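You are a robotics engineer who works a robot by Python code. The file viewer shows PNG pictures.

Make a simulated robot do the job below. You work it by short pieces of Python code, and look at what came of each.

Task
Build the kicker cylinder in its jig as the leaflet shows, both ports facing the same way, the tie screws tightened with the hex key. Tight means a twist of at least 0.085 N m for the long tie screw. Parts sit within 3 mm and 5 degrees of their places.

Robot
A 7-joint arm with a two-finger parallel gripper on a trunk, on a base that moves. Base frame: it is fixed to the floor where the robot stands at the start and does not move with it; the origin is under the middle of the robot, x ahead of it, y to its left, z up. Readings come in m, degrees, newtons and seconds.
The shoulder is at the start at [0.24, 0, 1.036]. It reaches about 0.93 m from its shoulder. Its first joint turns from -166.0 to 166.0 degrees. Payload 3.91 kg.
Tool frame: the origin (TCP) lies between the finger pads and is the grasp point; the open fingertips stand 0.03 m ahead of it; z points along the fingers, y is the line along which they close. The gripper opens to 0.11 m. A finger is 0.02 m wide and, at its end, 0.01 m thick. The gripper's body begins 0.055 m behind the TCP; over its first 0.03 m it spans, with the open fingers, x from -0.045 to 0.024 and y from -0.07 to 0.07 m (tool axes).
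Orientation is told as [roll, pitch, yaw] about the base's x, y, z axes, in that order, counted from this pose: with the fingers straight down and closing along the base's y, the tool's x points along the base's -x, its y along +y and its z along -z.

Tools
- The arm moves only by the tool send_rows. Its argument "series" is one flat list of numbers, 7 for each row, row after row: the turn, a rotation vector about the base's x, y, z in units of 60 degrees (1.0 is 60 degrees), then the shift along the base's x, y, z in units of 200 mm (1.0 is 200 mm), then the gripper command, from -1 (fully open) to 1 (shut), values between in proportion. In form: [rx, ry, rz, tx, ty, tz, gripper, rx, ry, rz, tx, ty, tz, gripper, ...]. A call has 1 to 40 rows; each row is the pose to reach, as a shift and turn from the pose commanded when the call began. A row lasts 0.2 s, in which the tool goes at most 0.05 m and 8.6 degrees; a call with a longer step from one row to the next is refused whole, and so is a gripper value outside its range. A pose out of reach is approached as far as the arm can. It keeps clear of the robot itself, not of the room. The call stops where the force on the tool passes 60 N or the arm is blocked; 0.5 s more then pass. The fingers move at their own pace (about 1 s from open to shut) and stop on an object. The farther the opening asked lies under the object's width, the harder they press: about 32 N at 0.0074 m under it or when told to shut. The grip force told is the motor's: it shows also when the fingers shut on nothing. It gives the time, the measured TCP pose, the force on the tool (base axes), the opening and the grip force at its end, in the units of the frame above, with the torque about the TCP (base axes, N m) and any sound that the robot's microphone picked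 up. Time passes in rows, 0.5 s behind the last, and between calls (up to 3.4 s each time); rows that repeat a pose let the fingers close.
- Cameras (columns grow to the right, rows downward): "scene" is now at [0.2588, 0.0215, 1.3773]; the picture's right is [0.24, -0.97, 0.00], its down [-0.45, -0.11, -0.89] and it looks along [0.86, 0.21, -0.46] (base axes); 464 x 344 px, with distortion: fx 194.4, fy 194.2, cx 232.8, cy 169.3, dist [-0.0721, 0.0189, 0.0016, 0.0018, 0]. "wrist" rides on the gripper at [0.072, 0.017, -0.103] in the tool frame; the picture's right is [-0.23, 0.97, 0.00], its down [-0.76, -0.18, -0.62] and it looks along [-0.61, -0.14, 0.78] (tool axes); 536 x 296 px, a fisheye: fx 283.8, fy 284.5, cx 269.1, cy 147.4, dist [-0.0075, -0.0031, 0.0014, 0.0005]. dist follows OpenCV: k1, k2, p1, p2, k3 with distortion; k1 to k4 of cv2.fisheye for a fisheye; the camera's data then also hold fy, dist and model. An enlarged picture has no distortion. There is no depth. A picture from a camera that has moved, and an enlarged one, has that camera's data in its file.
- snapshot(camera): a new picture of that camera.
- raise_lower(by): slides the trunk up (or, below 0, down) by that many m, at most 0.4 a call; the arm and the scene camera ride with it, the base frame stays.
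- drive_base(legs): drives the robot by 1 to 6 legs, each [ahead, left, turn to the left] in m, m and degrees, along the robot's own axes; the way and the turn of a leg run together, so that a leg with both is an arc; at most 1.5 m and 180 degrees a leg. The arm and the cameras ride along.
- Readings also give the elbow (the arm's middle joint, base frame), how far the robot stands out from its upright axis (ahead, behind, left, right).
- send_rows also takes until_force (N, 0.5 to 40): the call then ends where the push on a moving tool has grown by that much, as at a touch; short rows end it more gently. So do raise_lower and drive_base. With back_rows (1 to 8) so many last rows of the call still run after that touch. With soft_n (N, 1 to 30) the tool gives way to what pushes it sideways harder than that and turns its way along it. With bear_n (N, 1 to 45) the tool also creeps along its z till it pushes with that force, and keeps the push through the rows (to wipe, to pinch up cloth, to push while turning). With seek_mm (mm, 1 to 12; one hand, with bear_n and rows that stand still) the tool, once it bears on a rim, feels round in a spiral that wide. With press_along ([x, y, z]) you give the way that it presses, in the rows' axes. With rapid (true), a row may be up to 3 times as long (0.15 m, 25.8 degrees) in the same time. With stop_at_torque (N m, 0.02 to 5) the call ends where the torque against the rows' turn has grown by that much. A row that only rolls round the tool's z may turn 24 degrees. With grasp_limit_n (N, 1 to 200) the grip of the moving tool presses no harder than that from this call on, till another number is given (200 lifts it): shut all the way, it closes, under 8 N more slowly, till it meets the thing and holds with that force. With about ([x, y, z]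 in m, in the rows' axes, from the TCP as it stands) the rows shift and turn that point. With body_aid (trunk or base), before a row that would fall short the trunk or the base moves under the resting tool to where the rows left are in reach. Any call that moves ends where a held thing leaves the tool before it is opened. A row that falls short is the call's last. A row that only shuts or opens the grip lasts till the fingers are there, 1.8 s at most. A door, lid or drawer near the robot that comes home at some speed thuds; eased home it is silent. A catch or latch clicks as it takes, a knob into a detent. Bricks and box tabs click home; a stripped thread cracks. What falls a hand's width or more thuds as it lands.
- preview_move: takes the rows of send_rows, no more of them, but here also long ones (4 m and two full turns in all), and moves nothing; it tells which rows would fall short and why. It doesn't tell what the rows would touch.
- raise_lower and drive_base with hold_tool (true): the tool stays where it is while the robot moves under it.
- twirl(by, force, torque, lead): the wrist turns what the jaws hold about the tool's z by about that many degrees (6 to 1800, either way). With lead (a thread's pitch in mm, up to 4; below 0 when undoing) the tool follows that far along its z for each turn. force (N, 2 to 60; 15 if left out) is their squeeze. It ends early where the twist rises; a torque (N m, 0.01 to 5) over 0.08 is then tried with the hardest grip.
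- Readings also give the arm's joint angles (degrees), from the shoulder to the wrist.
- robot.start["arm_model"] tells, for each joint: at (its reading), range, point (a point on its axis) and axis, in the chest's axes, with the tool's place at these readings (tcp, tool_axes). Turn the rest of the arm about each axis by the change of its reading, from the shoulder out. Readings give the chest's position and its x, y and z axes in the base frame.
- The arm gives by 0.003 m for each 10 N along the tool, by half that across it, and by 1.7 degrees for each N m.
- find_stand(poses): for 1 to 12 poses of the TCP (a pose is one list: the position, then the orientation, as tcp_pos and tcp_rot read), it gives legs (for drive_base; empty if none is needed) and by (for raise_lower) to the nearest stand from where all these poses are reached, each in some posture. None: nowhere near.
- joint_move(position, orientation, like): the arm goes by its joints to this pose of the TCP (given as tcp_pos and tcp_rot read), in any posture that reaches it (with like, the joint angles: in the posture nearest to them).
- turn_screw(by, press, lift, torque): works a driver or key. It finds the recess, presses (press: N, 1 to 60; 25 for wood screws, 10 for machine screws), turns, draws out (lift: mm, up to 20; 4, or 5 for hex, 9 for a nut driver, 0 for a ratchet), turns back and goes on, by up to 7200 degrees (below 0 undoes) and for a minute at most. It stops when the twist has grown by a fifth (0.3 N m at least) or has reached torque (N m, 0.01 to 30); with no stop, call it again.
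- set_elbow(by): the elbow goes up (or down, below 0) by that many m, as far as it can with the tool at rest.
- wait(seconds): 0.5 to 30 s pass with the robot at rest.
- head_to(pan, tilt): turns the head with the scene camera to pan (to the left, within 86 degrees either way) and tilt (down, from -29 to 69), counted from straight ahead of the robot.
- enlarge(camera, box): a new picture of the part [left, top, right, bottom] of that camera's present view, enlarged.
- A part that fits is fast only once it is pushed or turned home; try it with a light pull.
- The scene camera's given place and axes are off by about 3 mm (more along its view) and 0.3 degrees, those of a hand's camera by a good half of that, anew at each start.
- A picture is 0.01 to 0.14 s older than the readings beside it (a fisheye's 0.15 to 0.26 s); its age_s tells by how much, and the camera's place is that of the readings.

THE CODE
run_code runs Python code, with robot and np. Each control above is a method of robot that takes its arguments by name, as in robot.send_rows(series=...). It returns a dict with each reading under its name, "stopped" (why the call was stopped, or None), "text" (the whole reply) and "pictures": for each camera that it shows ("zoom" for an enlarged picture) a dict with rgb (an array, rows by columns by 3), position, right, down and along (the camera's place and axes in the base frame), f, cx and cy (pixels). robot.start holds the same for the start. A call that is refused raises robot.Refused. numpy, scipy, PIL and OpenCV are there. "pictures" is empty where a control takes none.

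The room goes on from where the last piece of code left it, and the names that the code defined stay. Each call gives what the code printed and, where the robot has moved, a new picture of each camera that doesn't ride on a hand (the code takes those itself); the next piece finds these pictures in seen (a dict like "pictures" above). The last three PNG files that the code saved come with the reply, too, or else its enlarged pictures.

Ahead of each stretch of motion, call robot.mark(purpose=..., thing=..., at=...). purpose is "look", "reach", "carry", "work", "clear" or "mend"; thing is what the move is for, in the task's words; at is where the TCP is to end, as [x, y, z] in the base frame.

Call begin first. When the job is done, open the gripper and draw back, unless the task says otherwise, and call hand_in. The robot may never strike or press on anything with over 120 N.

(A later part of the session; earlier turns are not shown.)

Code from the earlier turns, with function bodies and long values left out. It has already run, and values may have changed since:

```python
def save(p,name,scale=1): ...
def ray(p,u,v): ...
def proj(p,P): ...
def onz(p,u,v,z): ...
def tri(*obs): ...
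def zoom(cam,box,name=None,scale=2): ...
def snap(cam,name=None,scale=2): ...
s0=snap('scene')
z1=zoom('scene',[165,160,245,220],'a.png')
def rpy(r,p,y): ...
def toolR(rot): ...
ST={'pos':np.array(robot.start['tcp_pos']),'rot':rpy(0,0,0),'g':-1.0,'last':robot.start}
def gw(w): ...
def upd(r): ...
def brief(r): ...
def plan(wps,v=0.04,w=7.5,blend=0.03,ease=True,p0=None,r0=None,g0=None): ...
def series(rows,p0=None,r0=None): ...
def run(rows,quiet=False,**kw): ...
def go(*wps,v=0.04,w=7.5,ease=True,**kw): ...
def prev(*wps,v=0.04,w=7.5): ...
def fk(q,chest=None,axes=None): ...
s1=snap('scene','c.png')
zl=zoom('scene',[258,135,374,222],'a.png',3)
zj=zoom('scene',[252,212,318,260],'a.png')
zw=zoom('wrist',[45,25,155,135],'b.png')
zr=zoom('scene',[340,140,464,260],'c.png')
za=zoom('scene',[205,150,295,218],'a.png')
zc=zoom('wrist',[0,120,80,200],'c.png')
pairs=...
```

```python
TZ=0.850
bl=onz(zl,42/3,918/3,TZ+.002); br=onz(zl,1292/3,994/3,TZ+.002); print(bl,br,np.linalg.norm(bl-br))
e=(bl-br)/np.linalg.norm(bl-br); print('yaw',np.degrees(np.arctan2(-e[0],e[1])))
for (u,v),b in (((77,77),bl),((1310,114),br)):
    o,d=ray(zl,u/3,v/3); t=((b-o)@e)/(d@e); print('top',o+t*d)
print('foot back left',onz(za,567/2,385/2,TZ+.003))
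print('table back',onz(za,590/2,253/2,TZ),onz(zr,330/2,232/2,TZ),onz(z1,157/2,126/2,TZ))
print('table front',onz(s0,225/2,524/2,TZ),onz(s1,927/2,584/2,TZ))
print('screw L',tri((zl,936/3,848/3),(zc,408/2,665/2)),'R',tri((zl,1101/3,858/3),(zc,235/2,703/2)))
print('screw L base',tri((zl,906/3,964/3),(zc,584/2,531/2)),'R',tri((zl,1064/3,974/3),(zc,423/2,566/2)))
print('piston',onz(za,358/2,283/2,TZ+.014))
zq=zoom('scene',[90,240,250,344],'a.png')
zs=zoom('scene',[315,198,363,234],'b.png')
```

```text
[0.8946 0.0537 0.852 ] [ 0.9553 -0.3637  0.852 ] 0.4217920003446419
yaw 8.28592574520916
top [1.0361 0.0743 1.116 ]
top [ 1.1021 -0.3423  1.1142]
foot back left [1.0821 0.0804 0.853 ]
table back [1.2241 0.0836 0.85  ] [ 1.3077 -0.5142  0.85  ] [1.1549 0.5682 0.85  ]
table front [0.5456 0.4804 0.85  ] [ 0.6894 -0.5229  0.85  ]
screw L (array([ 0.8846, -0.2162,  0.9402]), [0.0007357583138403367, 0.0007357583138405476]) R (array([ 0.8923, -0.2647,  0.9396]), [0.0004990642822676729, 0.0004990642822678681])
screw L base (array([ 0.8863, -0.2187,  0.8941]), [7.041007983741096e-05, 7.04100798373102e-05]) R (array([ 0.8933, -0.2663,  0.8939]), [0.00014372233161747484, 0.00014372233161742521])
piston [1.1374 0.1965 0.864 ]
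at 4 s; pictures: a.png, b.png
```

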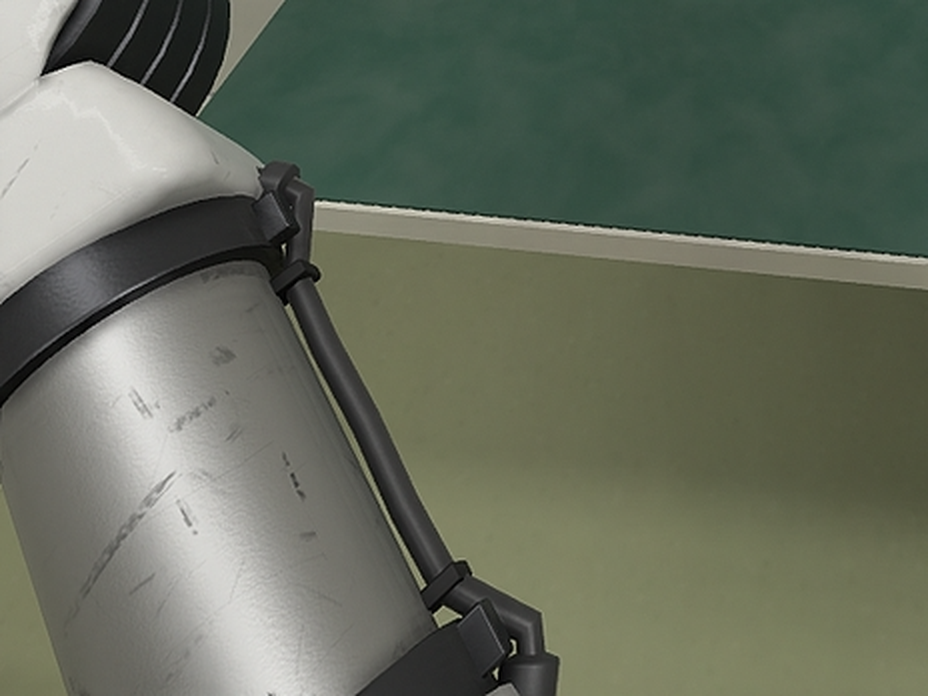

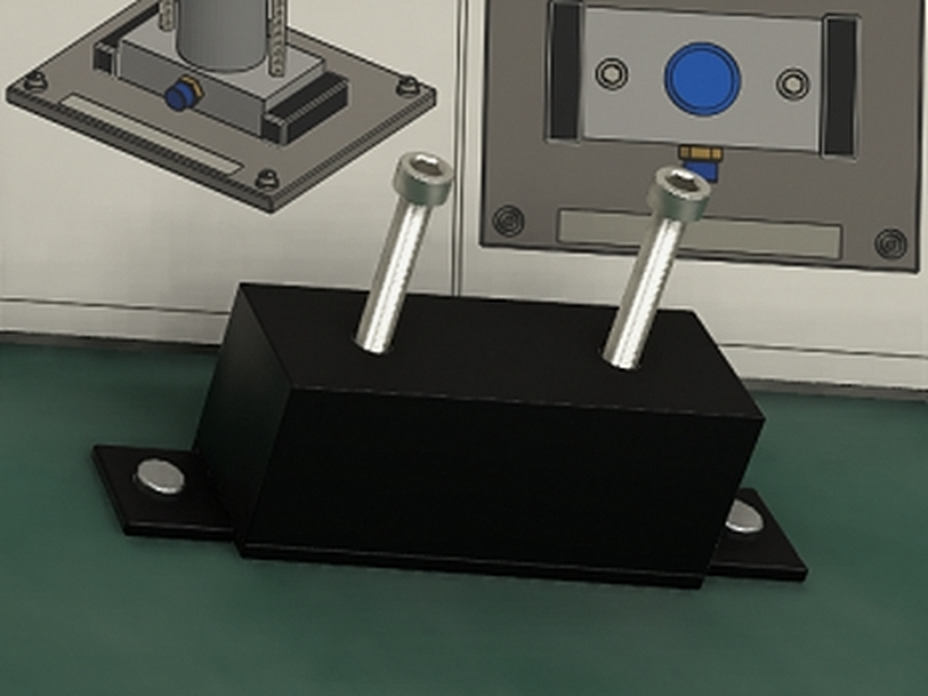

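```python
YAW=8.2
EU=np.array([np.cos(np.radians(YAW)),np.sin(np.radians(YAW)),0]);EV=np.array([-EU[1],EU[0],0]);EZ=np.array([0,0,1.])
def T(u,v,z): return u*EU+v*EV+z*EZ
def toT(p): return np.array([p@EU,p@EV,p[2]])
R_s1=ST['last']
zpl_s1=zoom('scene',[170,184,204,210]); zpi_s1=zoom('scene',[222,160,258,187]); zkey_s1=zoom('scene',[348,232,404,274])
robot.mark(purpose='reach',thing='barrel of the kicker cylinder',at=[1.03,0.28,1.08])
r=upd(robot.drive_base(legs=[[0.29,0.06,0]])); print(r['text']); R_s2=r
s2=snap('scene'); w2=snap('wrist','b.png')
```

```text
time_s: 6.0
tcp_pos: [1.0237, 0.278, 1.0794]
tcp_rot: [0.1, 0.1, 7.4]
wrist_force: [-0.3, 0.3, -0.5]
ft_torque: [0.0, 0.02, 0.03]
gripper_width: 0.11
grasp_force: 0.0
joint angles: [-65.6, 107.0, 71.8, 79.3, 75.7, 110.5, 153.3]
elbow: [0.6989, 0.3566, 1.1531]
trunk travel left (down, up): [-0.551, 0.131]
robot x, y, heading: [0.2844, 0.0587, -0.3]
stands out: [0.785, 0.34, 0.364, 0.34]
chest position: [0.4253, 0.059, 1.0365]
chest axes: [[1.0, -0.0035, 0.0002], [0.0035, 1.0, 0.0001], [-0.0002, -0.0001, 1.0]]
head pan, tilt: [13.6, 27.3]
at 6 s; pictures: scene, b.png
```

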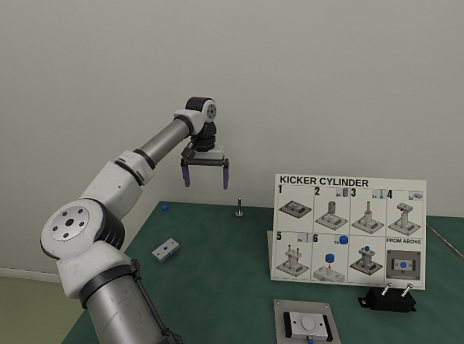

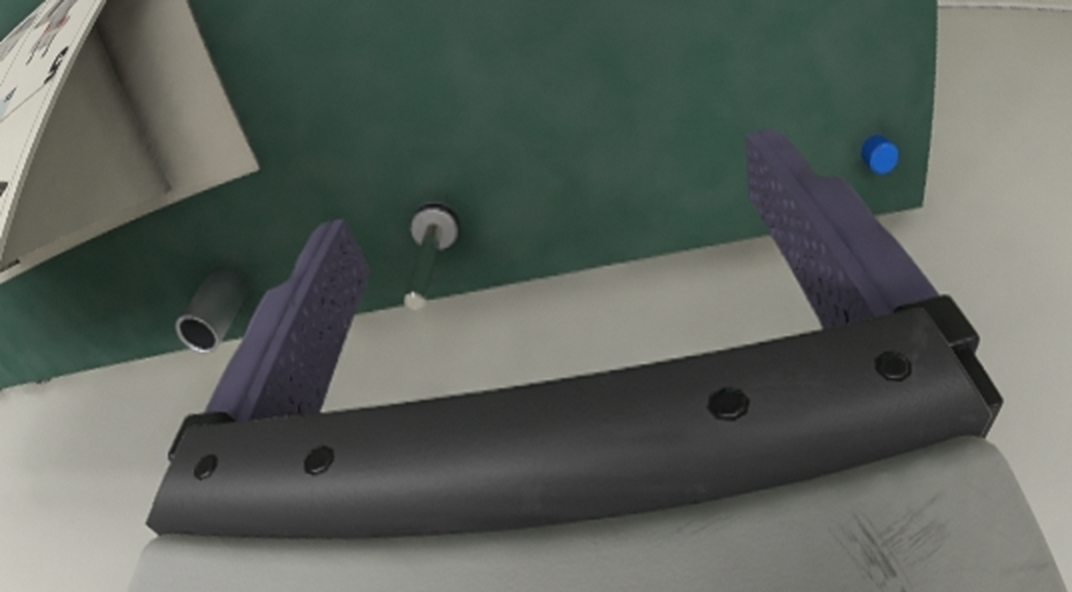

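```python
zb2=zoom('wrist',[70,120,140,190],'a.png'); zp2=zoom('wrist',[182,92,252,162],'b.png'); zc2=zoom('wrist',[410,48,470,108])
zps2=zoom('scene',[219,192,259,222],'c.png')
print(toT(onz(w2,220/2,290/2,TZ)),toT(onz(w2,197/2,333/2,TZ+.055)))
print('foot corner',toT(onz(w2,258/2,168/2,TZ+.003)),'back edge',toT(onz(w2,600/2,267/2,TZ)),toT(onz(w2,924/2,206/2,TZ)))
print('leaflet TL',toT(tri((zl,77/3,77/3),(s2,275,174))[0]),'TR',toT(tri((zl,1310/3,114/3),(s2,426.5,180.5))[0]))
```

```text
[ 1.1695 -0.1728  0.85  ] [ 1.1694 -0.1677  0.905 ]
foot corner [ 1.0811 -0.0768  0.853 ] back edge [1.2237 0.1337 0.85  ] [1.2239 0.4005 0.85  ]
leaflet TL [ 1.0361 -0.0736  1.1157] TR [ 1.0367 -0.4927  1.1159]
at 6 s; pictures: a.png, b.png, c.png
```

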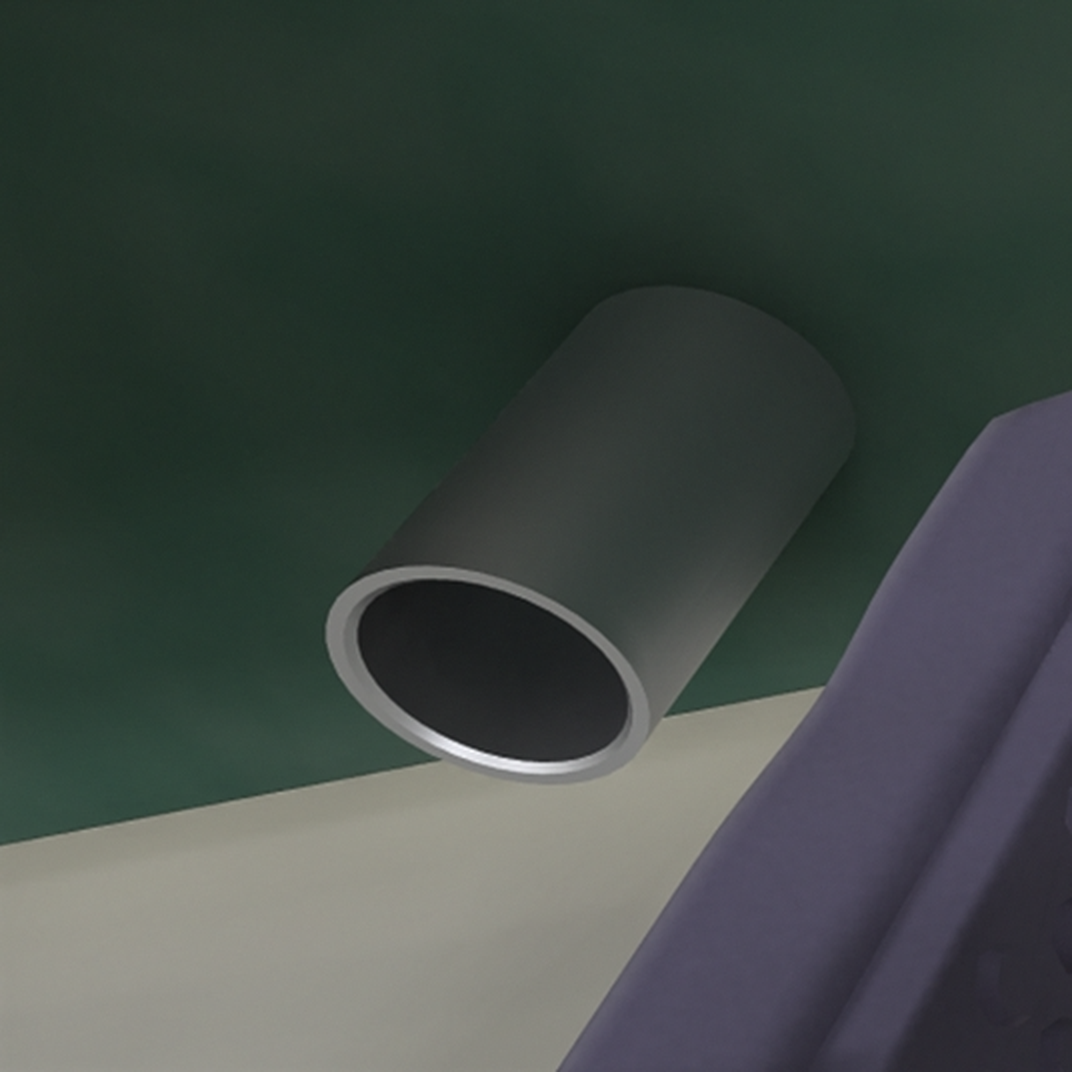

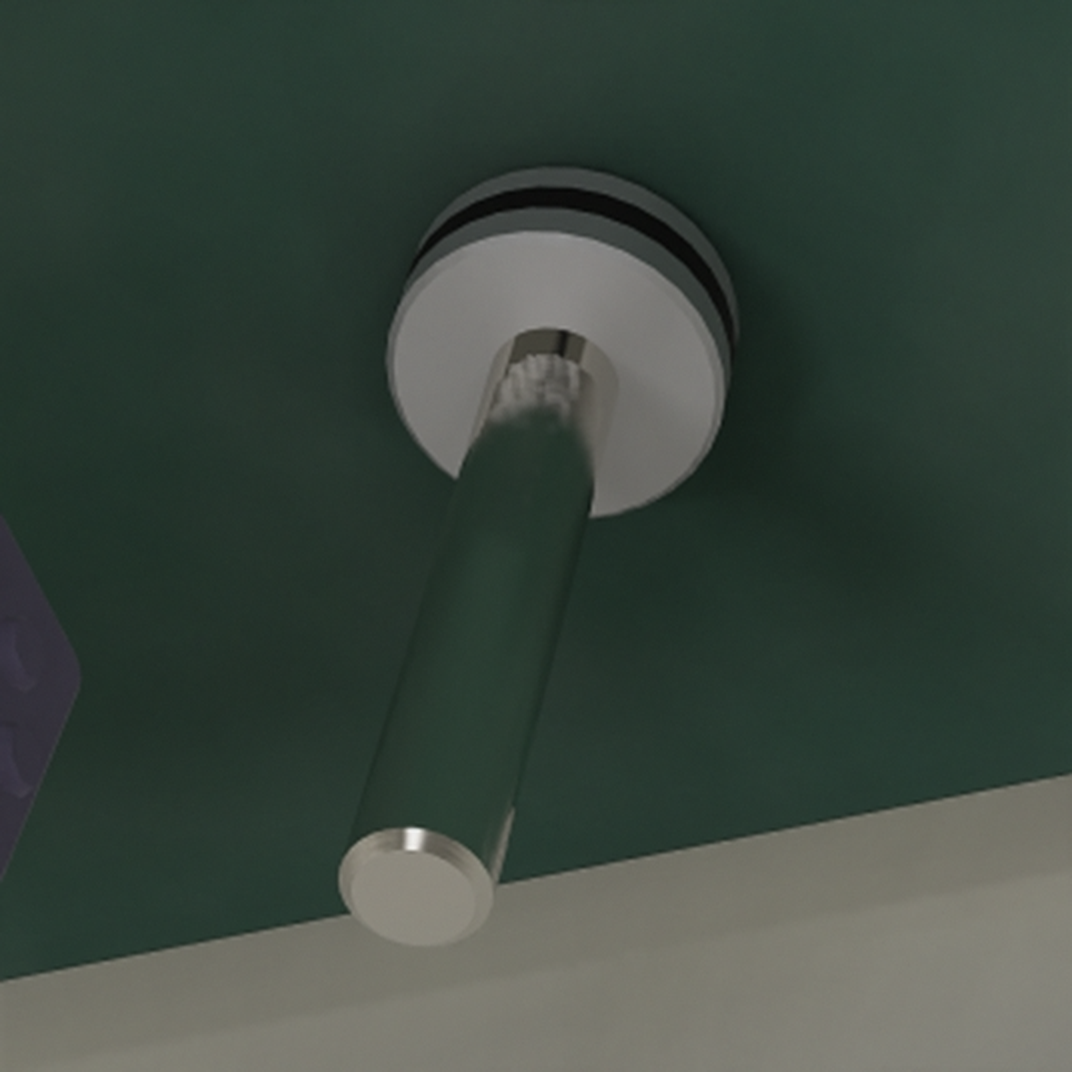

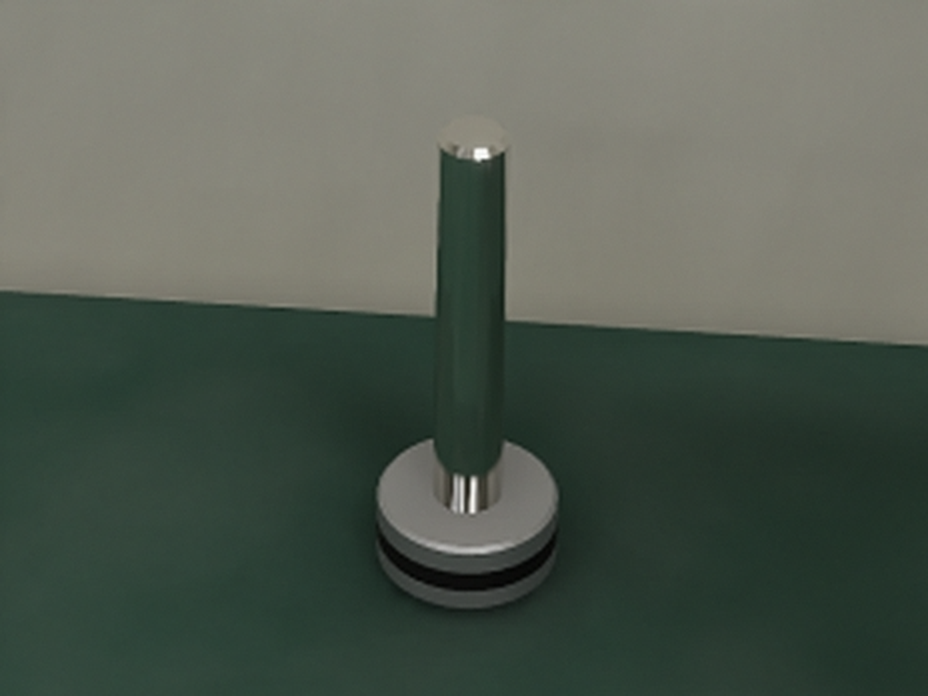

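```python
zg=zoom('scene',[140,88,250,198],'a.png',2.5)
zf=zoom('scene',[0,250,110,320],'b.png')
zlb=zoom('wrist',[0,0,150,150],'c.png')
from scipy.optimize import least_squares
def circ(c,r,n=72,Rm=np.eye(3)):
    a=np.linspace(0,2*np.pi,n,endpoint=False); return np.array(c)+r*np.stack([np.cos(a),np.sin(a),0*a],1)@Rm.T
def hx(p,pts,z,s=2): return np.array([onz(p,(u+.5)/s-.5,(v+.5)/s-.5,z) for u,v in pts])
top=[(326,630),(360,578),(420,566),(500,580),(580,622),(635,675),(651,720),(625,765),(555,784),(480,772),(400,735),(345,685)]
bot=[(600,305),(665,285),(740,300),(810,345),(848,395),(856,430)]
def res(x):
    a=np.linalg.norm(hx(zb2,top,TZ+x[3])[:,:2]-x[:2],axis=1)-x[2]; b=np.linalg.norm(hx(zb2,bot,TZ)[:,:2]-x[:2],axis=1)-x[2]; return np.r_[a,b]
o=least_squares(res,[1.18,0,0.019,0.055]); print(o.x,toT(np.r_[o.x[:2],0]),np.abs(o.fun).max()); BAR=o.x
print('rod top',tri((zp2,413/2,898/2),(zps2,474/2,131/2)),'disc',tri((zp2,557/2,373/2),(zps2,468/2,491/2)))
```

```text
[1.1794 0.0046 0.0189 0.0603] [ 1.168  -0.1636  0.    ] 0.0005189235528906301
rod top (array([1.1417, 0.1966, 0.9402]), [0.00024171610210442962, 0.0002417161021048393]) disc (array([1.141 , 0.1967, 0.8642]), [0.0007265076935740021, 0.000726507693574093])
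at 6 s; pictures: a.png, b.png, c.png
```

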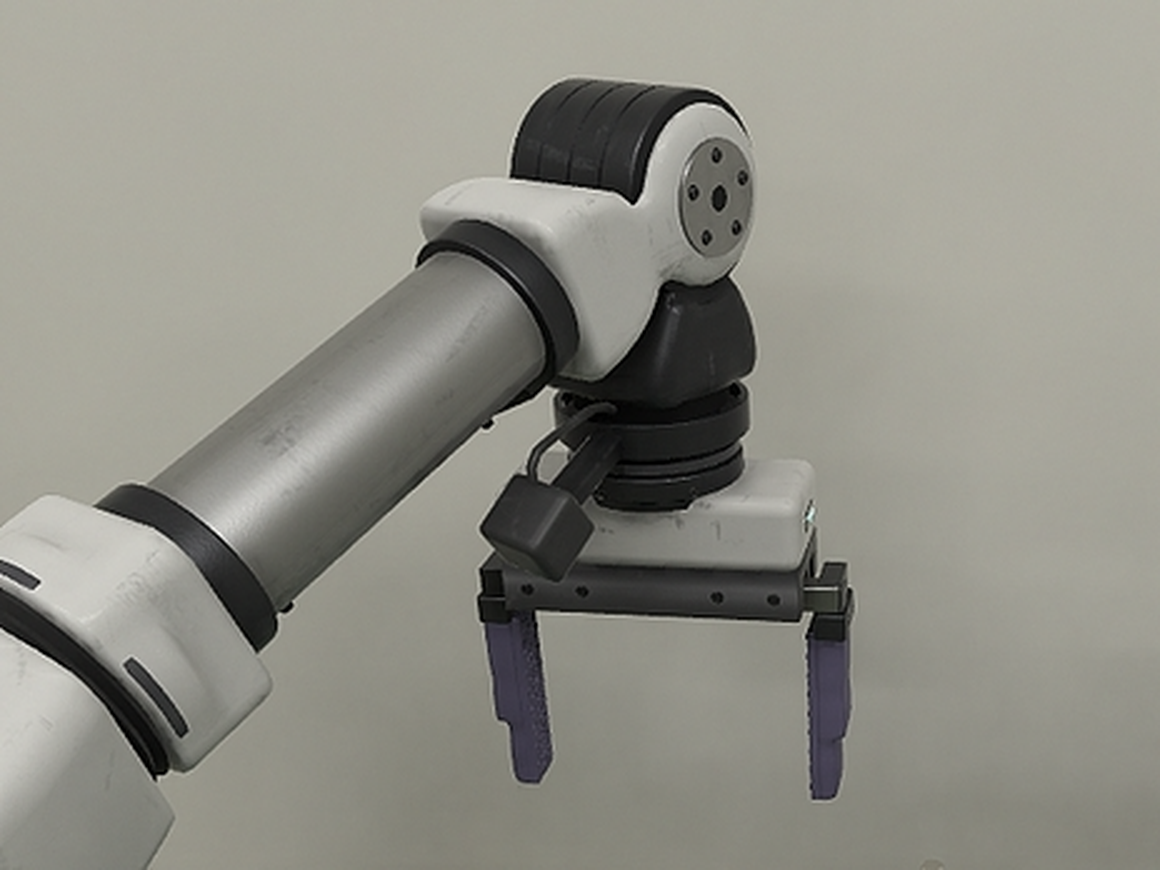

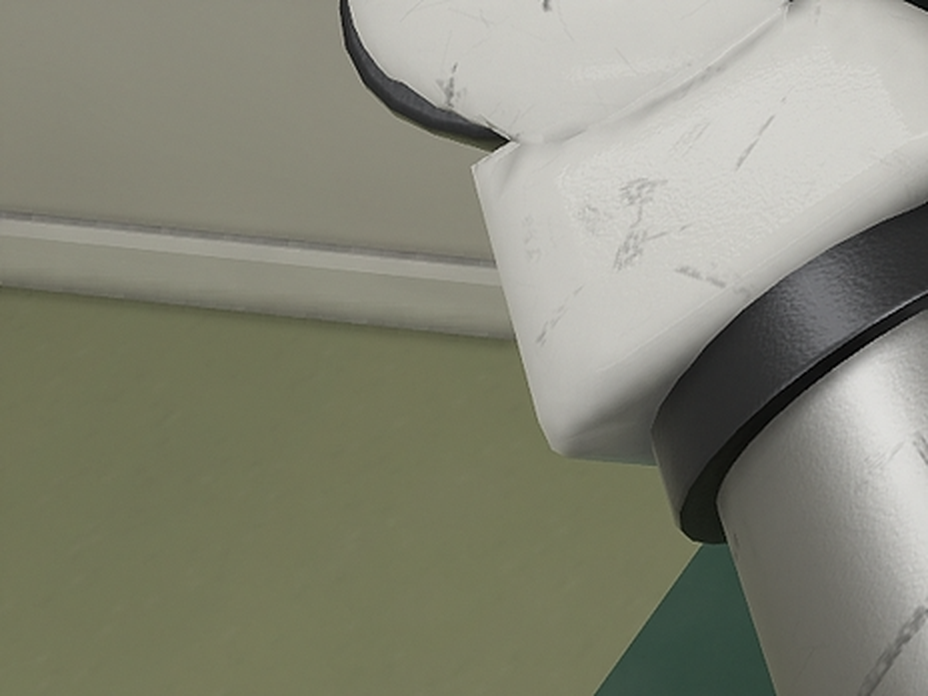

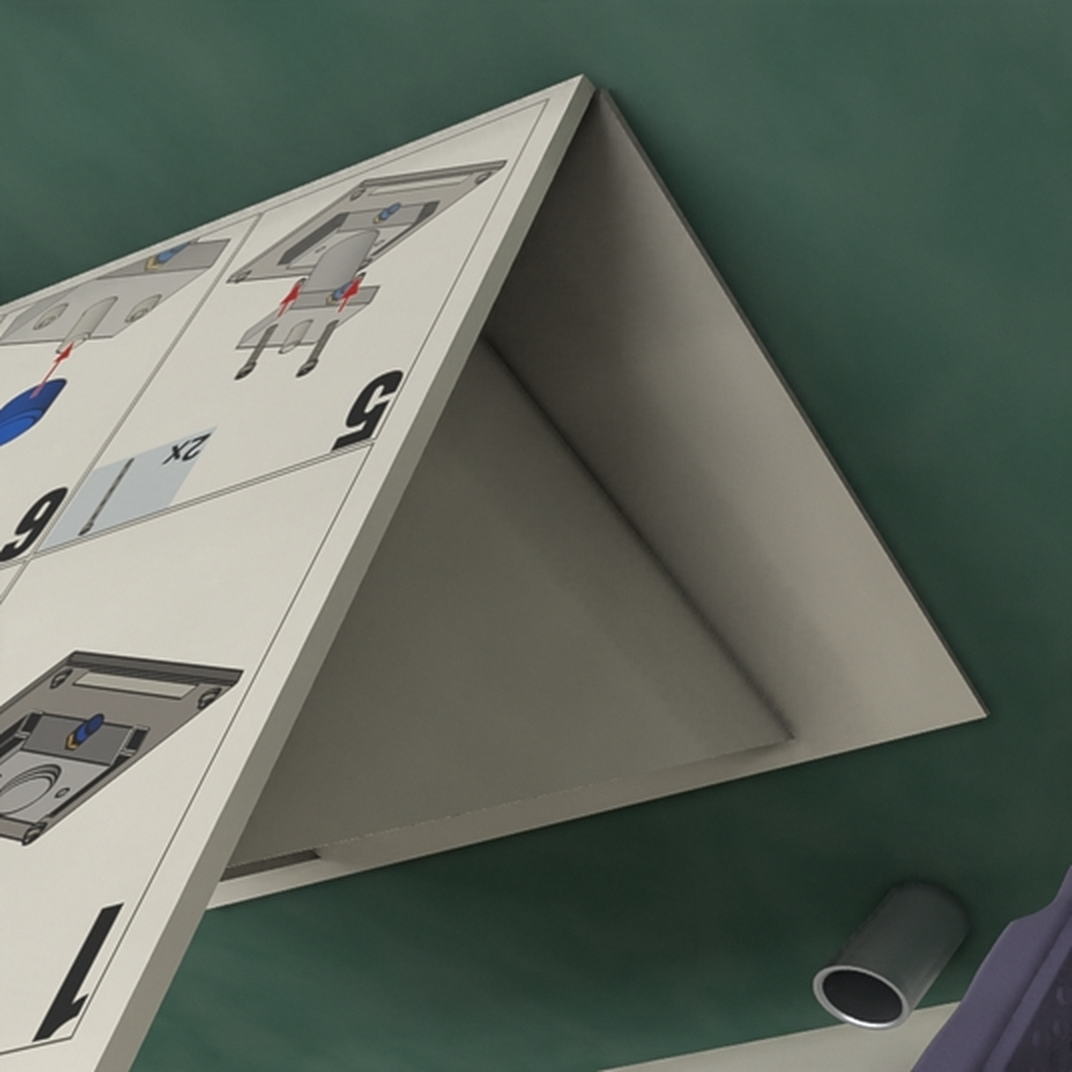

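```python
for u,v in [(0,287),(250,313),(505,340)]: print('skirting',toT(onz(zf,u/2,v/2,0)))
b=onz(zlb,793/2,738/2,TZ+.003); print('brace corner',toT(b),toT(onz(zlb,485/2,338/2,TZ+.003)))
def onplane(p,u,v,P0,n):
    o,d=ray(p,u,v); return o+d*((P0-o)@n)/(d@n)
for u,v in [(600,780),(400,825),(230,866)]: print('brace edge',toT(onplane(zlb,u/2,v/2,b,EV)))
tcp,Rt,pts=fk(ST['last']['joint angles']); print(tcp,[toT(p) for p in pts])
W=pts[5]; d=np.linalg.norm(W-zg['position']); print('m/px at wrist',d/zg['f']/2.5, proj(zg,[W,tcp,pts[4],w2['position']])*2.5)
print('m/px at cam',np.linalg.norm(w2['position']-zg['position'])/zg['f']/2.5,'forearm',np.linalg.norm((pts[5]+pts[4])/2-zg['position'])/zg['f']/2.5)
```

```text
skirting [1.2472 1.8867 0.    ]
skirting [1.2464 1.6204 0.    ]
skirting [1.2452 1.3569 0.    ]
brace corner [ 1.0719 -0.1596  0.853 ] [ 0.9307 -0.1576  0.853 ]
brace edge [ 1.0484 -0.1596  0.9307]
brace edge [ 1.0328 -0.1596  0.9833]
brace edge [ 1.0238 -0.1596  1.0157]
[1.0244 0.2771 1.0808] [array([ 0.5283, -0.0169,  1.1365]), array([ 0.5283, -0.0169,  1.0365]), array([0.5842, 0.07  , 1.0681]), array([0.7412, 0.2516, 1.1523]), array([0.8501, 0.2336, 1.2007]), array([1.0538, 0.1278, 1.2858]), array([1.0537, 0.1279, 1.2158])]
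m/px at wrist 0.0003535254280456021 [[641.869  182.0804]
 [678.9069 715.1607]
 [ 49.415  685.0106]
 [555.0359 548.782 ]]
m/px at cam 0.0003316874749853362 forearm 0.0003084059747396713
at 6 s; pictures: none, as the robot has not moved
```

```python
LA=0.3617
def elbow_sw(S,W,sw):
    d=W-S;D=np.linalg.norm(d);n=d/D;up=EZ-n*n[2];up/=np.linalg.norm(up);lf=np.cross(up,n)
    return (S+W)/2+np.sqrt(max(LA**2-D*D/4,0))*(np.cos(np.radians(sw))*up+np.sin(np.radians(sw))*lf)
LEAF=np.array([T(0.893+a*0.145,v,0.85+a*0.266) for a in np.linspace(0,1,40) for v in np.linspace(-0.073,-0.495,85)])
def segd(A,B,P):
    t=np.clip((P-A)@(B-A)/((B-A)@(B-A)),0,1); return np.linalg.norm(P-A-t[:,None]*(B-A),axis=1).min()
def armclear(r=None):
    r=r or ST['last']; tcp,Rt,pts=fk(r['joint angles'],r['chest position'],np.array(r['chest axes']).T)
    S,E,W=pts[1],pts[3],pts[5]; d=W-S;n=d/np.linalg.norm(d);up=EZ-n*n[2];up/=np.linalg.norm(up);lf=np.cross(up,n);e=E-(S+W)/2
    print('forearm axis to leaflet %.3f'%segd(E,W,LEAF),'swivel %.0f'%np.degrees(np.arctan2(e@lf,e@up)),'shoulder',toT(S))
for du in (0,0.06):
  for dz in (0,0.13):
    S=T(0.528+du,-0.017,1.0365+dz); W=T(1.168,-0.1636,0.908+0.205)
    print(du,dz,[(sw,round(segd(elbow_sw(S,W,sw),W,LEAF),3)) for sw in (0,15,30,45,60,90)])
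armclear()
```

```text
0 0 [(0, np.float64(0.037)), (15, np.float64(0.036)), (30, np.float64(0.032)), (45, np.float64(0.024)), (60, np.float64(0.012)), (90, np.float64(0.012))]
0 0.13 [(0, np.float64(0.062)), (15, np.float64(0.062)), (30, np.float64(0.058)), (45, np.float64(0.051)), (60, np.float64(0.041)), (90, np.float64(0.011))]
0.06 0 [(0, np.float64(0.056)), (15, np.float64(0.056)), (30, np.float64(0.052)), (45, np.float64(0.043)), (60, np.float64(0.033)), (90, np.float64(0.041))]
0.06 0.13 [(0, np.float64(0.081)), (15, np.float64(0.082)), (30, np.float64(0.079)), (45, np.float64(0.072)), (60, np.float64(0.059)), (90, np.float64(0.037))]
forearm axis to leaflet 0.263 swivel 93 shoulder [ 0.5283 -0.0169  1.0365]
at 6 s; pictures: none, as the robot has not moved
```

```python
zpl_s2=zoom('scene',[144,232,188,266]); zsc_s2=zoom('scene',[362,276,422,321]); zcap_s2=zoom('scene',[152,198,178,218])
zA=zoom('scene',[345,184,430,240]); zB=zoom('scene',[270,228,356,290])
for S in (T(0.597,0.074,1.166),T(0.585,0.08,1.166)):
    W=T(1.168,-0.1636,0.908+0.205); print([(sw,round(float(segd(elbow_sw(S,W,sw),W,LEAF)),3)) for sw in (0,15,30,45,60,90)])
robot.mark(purpose='reach',thing='barrel of the kicker cylinder',at=[1.024,0.278,1.08])
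r=upd(robot.raise_lower(by=0.125,hold_tool=True)); brief(r); armclear()
robot.mark(purpose='look',thing='jig',at=[1.024,0.278,1.08])
r=upd(robot.head_to(pan=-25,tilt=55)); print(r['text'])
s3=snap('scene','a.png')
```

```text
[(0, 0.078), (15, 0.08), (30, 0.078), (45, 0.072), (60, 0.064), (90, 0.051)]
[(0, 0.073), (15, 0.075), (30, 0.073), (45, 0.067), (60, 0.059), (90, 0.046)]
stopped: None | time_s=8.4 tcp_pos=[1.0248, 0.2774, 1.0784] tcp_rot=[0.1, 0.1, 7.4] wrist_force=[-0.2, 0.9, -0.3] ft_torque=[-0.01, 0.0, 0.0] gripper_width=0.11 grasp_force=0.1 joint angles=[-69.2, 97.4, 79.0, 89.8, 82.5, 101.1, 150.2] elbow=[0.6857, 0.3773, 1.2132]
forearm axis to leaflet 0.263 swivel 93 shoulder [ 0.5279 -0.0168  1.1583]
time_s: 9.8
tcp_pos: [1.025, 0.2773, 1.0803]
tcp_rot: [0.1, 0.1, 7.4]
wrist_force: [0.7, -0.6, 0.3]
ft_torque: [0.0, 0.0, -0.01]
gripper_width: 0.11
grasp_force: 0.1
joint angles: [-69.1, 97.5, 79.0, 89.8, 82.4, 101.2, 150.2]
elbow: [0.6857, 0.3773, 1.2132]
trunk travel left (down, up): [-0.676, 0.006]
robot x, y, heading: [0.2847, 0.0588, -0.3]
stands out: [0.786, 0.34, 0.384, 0.34]
chest position: [0.4247, 0.059, 1.1583]
chest axes: [[1.0, -0.0035, 0.0], [0.0035, 1.0, 0.0], [0.0, 0.0, 1.0]]
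head pan, tilt: [-25.0, 55.0]
at 10 s; pictures: scene, a.png
```

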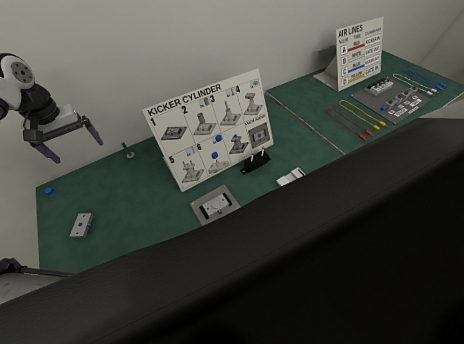

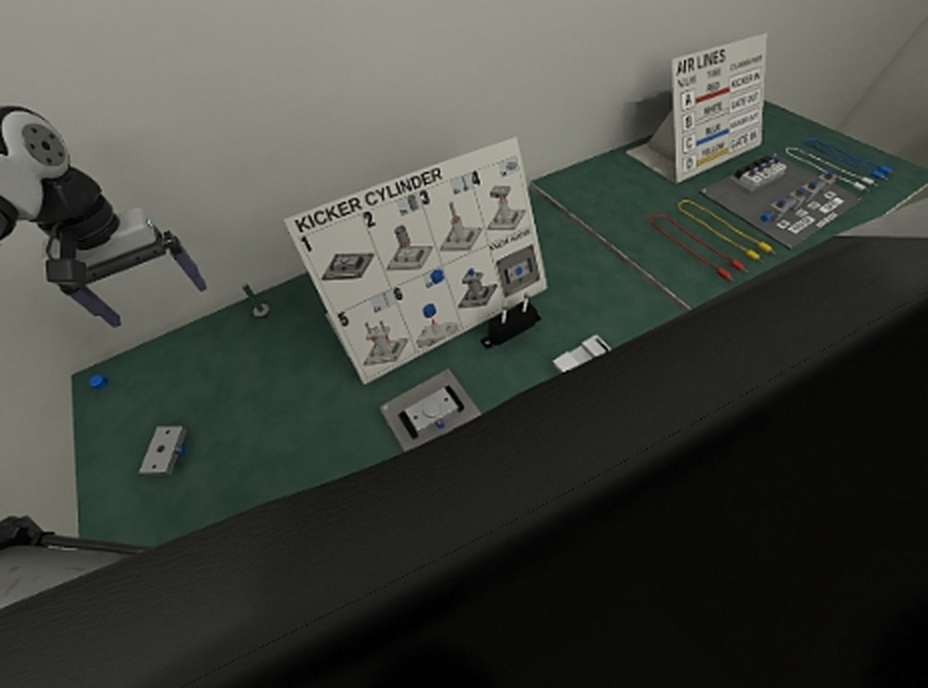

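```python
print(s3['position'])
zj3=zoom('scene',[184,180,246,227],'a.png'); zpl3=zoom('scene',[60,208,104,241],'b.png'); zsc3=zoom('scene',[232,143,278,178],'c.png'); zpi3=zoom('scene',[112,138,146,164]); zcap3=zoom('scene',[36,181,62,201]); R_s3=ST['last']
for su,sv in [(0.528,-0.017),(0.54,0.08),(0.56,0.08),(0.56,0.12),(0.58,0.08),(0.58,0.12),(0.6,0.1),(0.6,0.15)]:
    S=T(su,sv,1.158); W=T(1.168,-0.1636,0.91+0.205)
    print(su,sv,[(sw,round(float(segd(elbow_sw(S,W,sw),W,LEAF)),3)) for sw in (0,20,40,60,90)],'cap %.3f'%np.linalg.norm(T(1.17,0.35,1.088)-S),'bar %.3f'%np.linalg.norm(W-S),'jig %.3f'%np.linalg.norm((T(0.776,-0.1455,0)-S)[:2]),'brg %.0f'%np.degrees(np.arctan2(*(T(0.776,-0.1455,0)-S)[1::-1])))
```

```text
[0.5206 0.0281 1.4592]
0.528 -0.017 [(0, 0.062), (20, 0.061), (40, 0.054), (60, 0.041), (90, 0.011)] cap 0.743 bar 0.658 jig 0.279 brg -19
0.54 0.08 [(0, 0.057), (20, 0.057), (40, 0.051), (60, 0.039), (90, 0.022)] cap 0.689 bar 0.675 jig 0.326 brg -35
0.56 0.08 [(0, 0.065), (20, 0.066), (40, 0.06), (60, 0.048), (90, 0.034)] cap 0.671 bar 0.656 jig 0.312 brg -38
0.56 0.12 [(0, 0.059), (20, 0.06), (40, 0.055), (60, 0.045), (90, 0.034)] cap 0.656 bar 0.672 jig 0.342 brg -43
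0.58 0.08 [(0, 0.072), (20, 0.073), (40, 0.068), (60, 0.057), (90, 0.044)] cap 0.653 bar 0.638 jig 0.299 brg -41
0.58 0.12 [(0, 0.067), (20, 0.069), (40, 0.064), (60, 0.055), (90, 0.045)] cap 0.637 bar 0.654 jig 0.330 brg -45
0.6 0.1 [(0, 0.076), (20, 0.078), (40, 0.074), (60, 0.065), (90, 0.054)] cap 0.626 bar 0.628 jig 0.302 brg -46
0.6 0.15 [(0, 0.07), (20, 0.072), (40, 0.069), (60, 0.063), (90, 0.055)] cap 0.608 bar 0.650 jig 0.344 brg -51
at 10 s; pictures: a.png, b.png, c.png
```

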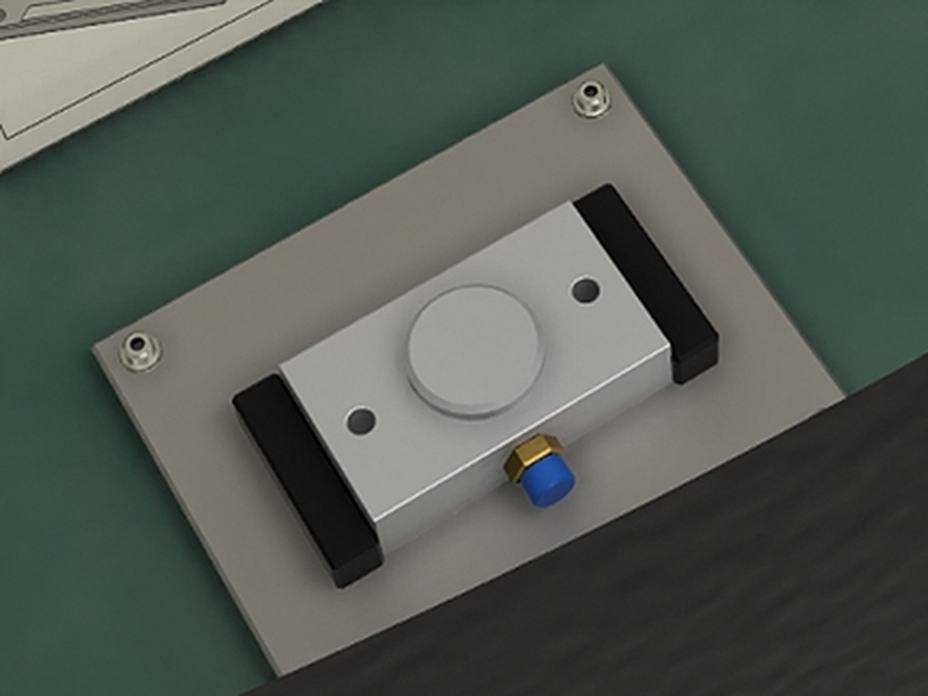

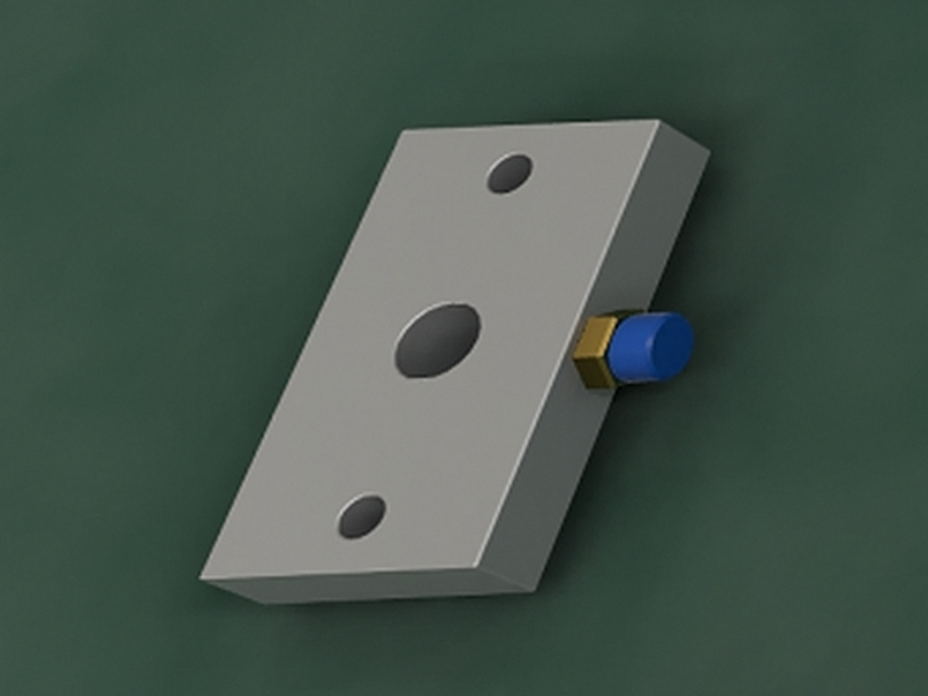

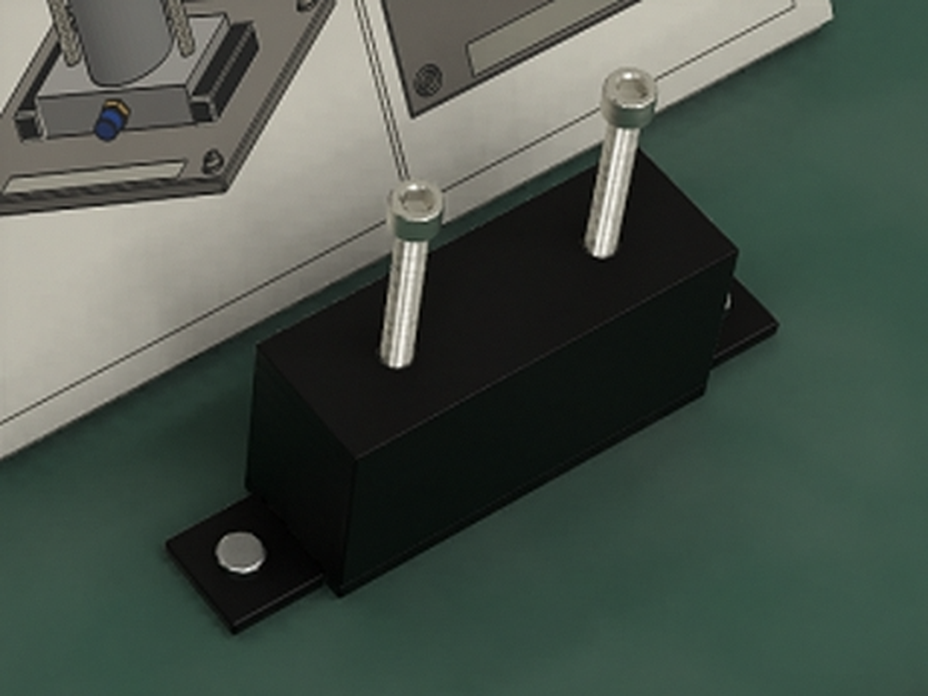

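```python
robot.mark(purpose='reach',thing='barrel of the kicker cylinder',at=[1.025,0.277,1.08])
r=upd(robot.drive_base(legs=[[0.035,0.18,-18]],hold_tool=True)); print(r['text']); armclear()
```

```text
time_s: 14.5
tcp_pos: [1.025, 0.2771, 1.0802]
tcp_rot: [0.2, 0.2, 7.3]
wrist_force: [-0.3, -0.1, -0.2]
ft_torque: [-0.01, 0.0, -0.01]
gripper_width: 0.11
grasp_force: 0.1
joint angles: [-77.3, 97.2, 77.8, 97.7, 81.1, 101.3, 142.4]
elbow: [0.705, 0.4241, 1.2123]
trunk travel left (down, up): [-0.674, 0.009]
robot x, y, heading: [0.3116, 0.1381, -8.5]
stands out: [0.739, 0.34, 0.404, 0.34]
chest position: [0.4451, 0.1182, 1.1578]
chest axes: [[0.9897, -0.1434, 0.0], [0.1434, 0.9897, 0.0], [0.0, 0.0, 1.0]]
head pan, tilt: [-25.0, 55.0]
stops so far: 1
stopped in leg 1: the robot was blocked (the scanner: something stands in the base's way); the commanded pose is now the measured one
forearm axis to leaflet 0.262 swivel 93 shoulder [0.5533 0.0252 1.1578]
at 14 s; pictures: scene
```

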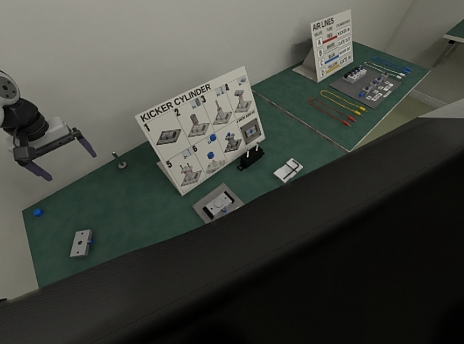

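```python
RT=rpy(0,0,YAW)
robot.mark(purpose='reach',thing='barrel of the kicker cylinder',at=list(T(1.166,-0.045,0.995)))
r=go((T(1.166,-0.045,0.995),RT,gw(0.066)),v=0.035); armclear()
zb4=zoom('wrist',[130,20,290,180],'a.png'); R_b4=r
r=robot.set_elbow(by=0.16); ST['last']=r; brief(r); armclear()
w4=snap('wrist','b.png')
```

```text
stopped: None | time_s=17.0 tcp_pos=[1.1589, 0.1214, 0.9951] tcp_rot=[0.1, 0.1, 8.1] wrist_force=[0.1, -0.2, -0.4] ft_torque=[-0.03, 0.04, 0.03] gripper_width=0.0649 grasp_force=0.0 joint angles=[-46.7, 93.7, 88.6, 73.7, 86.7, 92.6, 136.6] elbow=[0.8471, 0.3007, 1.1807]
   extra: {"joints allow a turn about the tool's z of": [30.0, -310.0], 'stops so far': 1}
forearm axis to leaflet 0.127 swivel 89 shoulder [0.5533 0.0252 1.1576]
stopped: None | time_s=18.6 tcp_pos=[1.1588, 0.1213, 0.9953] tcp_rot=[0.0, 0.1, 8.1] wrist_force=[-0.3, -0.2, 0.7] ft_torque=[0.03, -0.02, -0.02] gripper_width=0.0649 grasp_force=0.0 joint angles=[-35.9, 121.3, 133.1, 73.8, 43.2, 65.6, 149.2] elbow=[0.8427, 0.2305, 1.3259]
   extra: {'stops so far': 1}
forearm axis to leaflet 0.140 swivel 39 shoulder [0.5531 0.0248 1.1598]
at 19 s; pictures: scene, a.png, b.png
```

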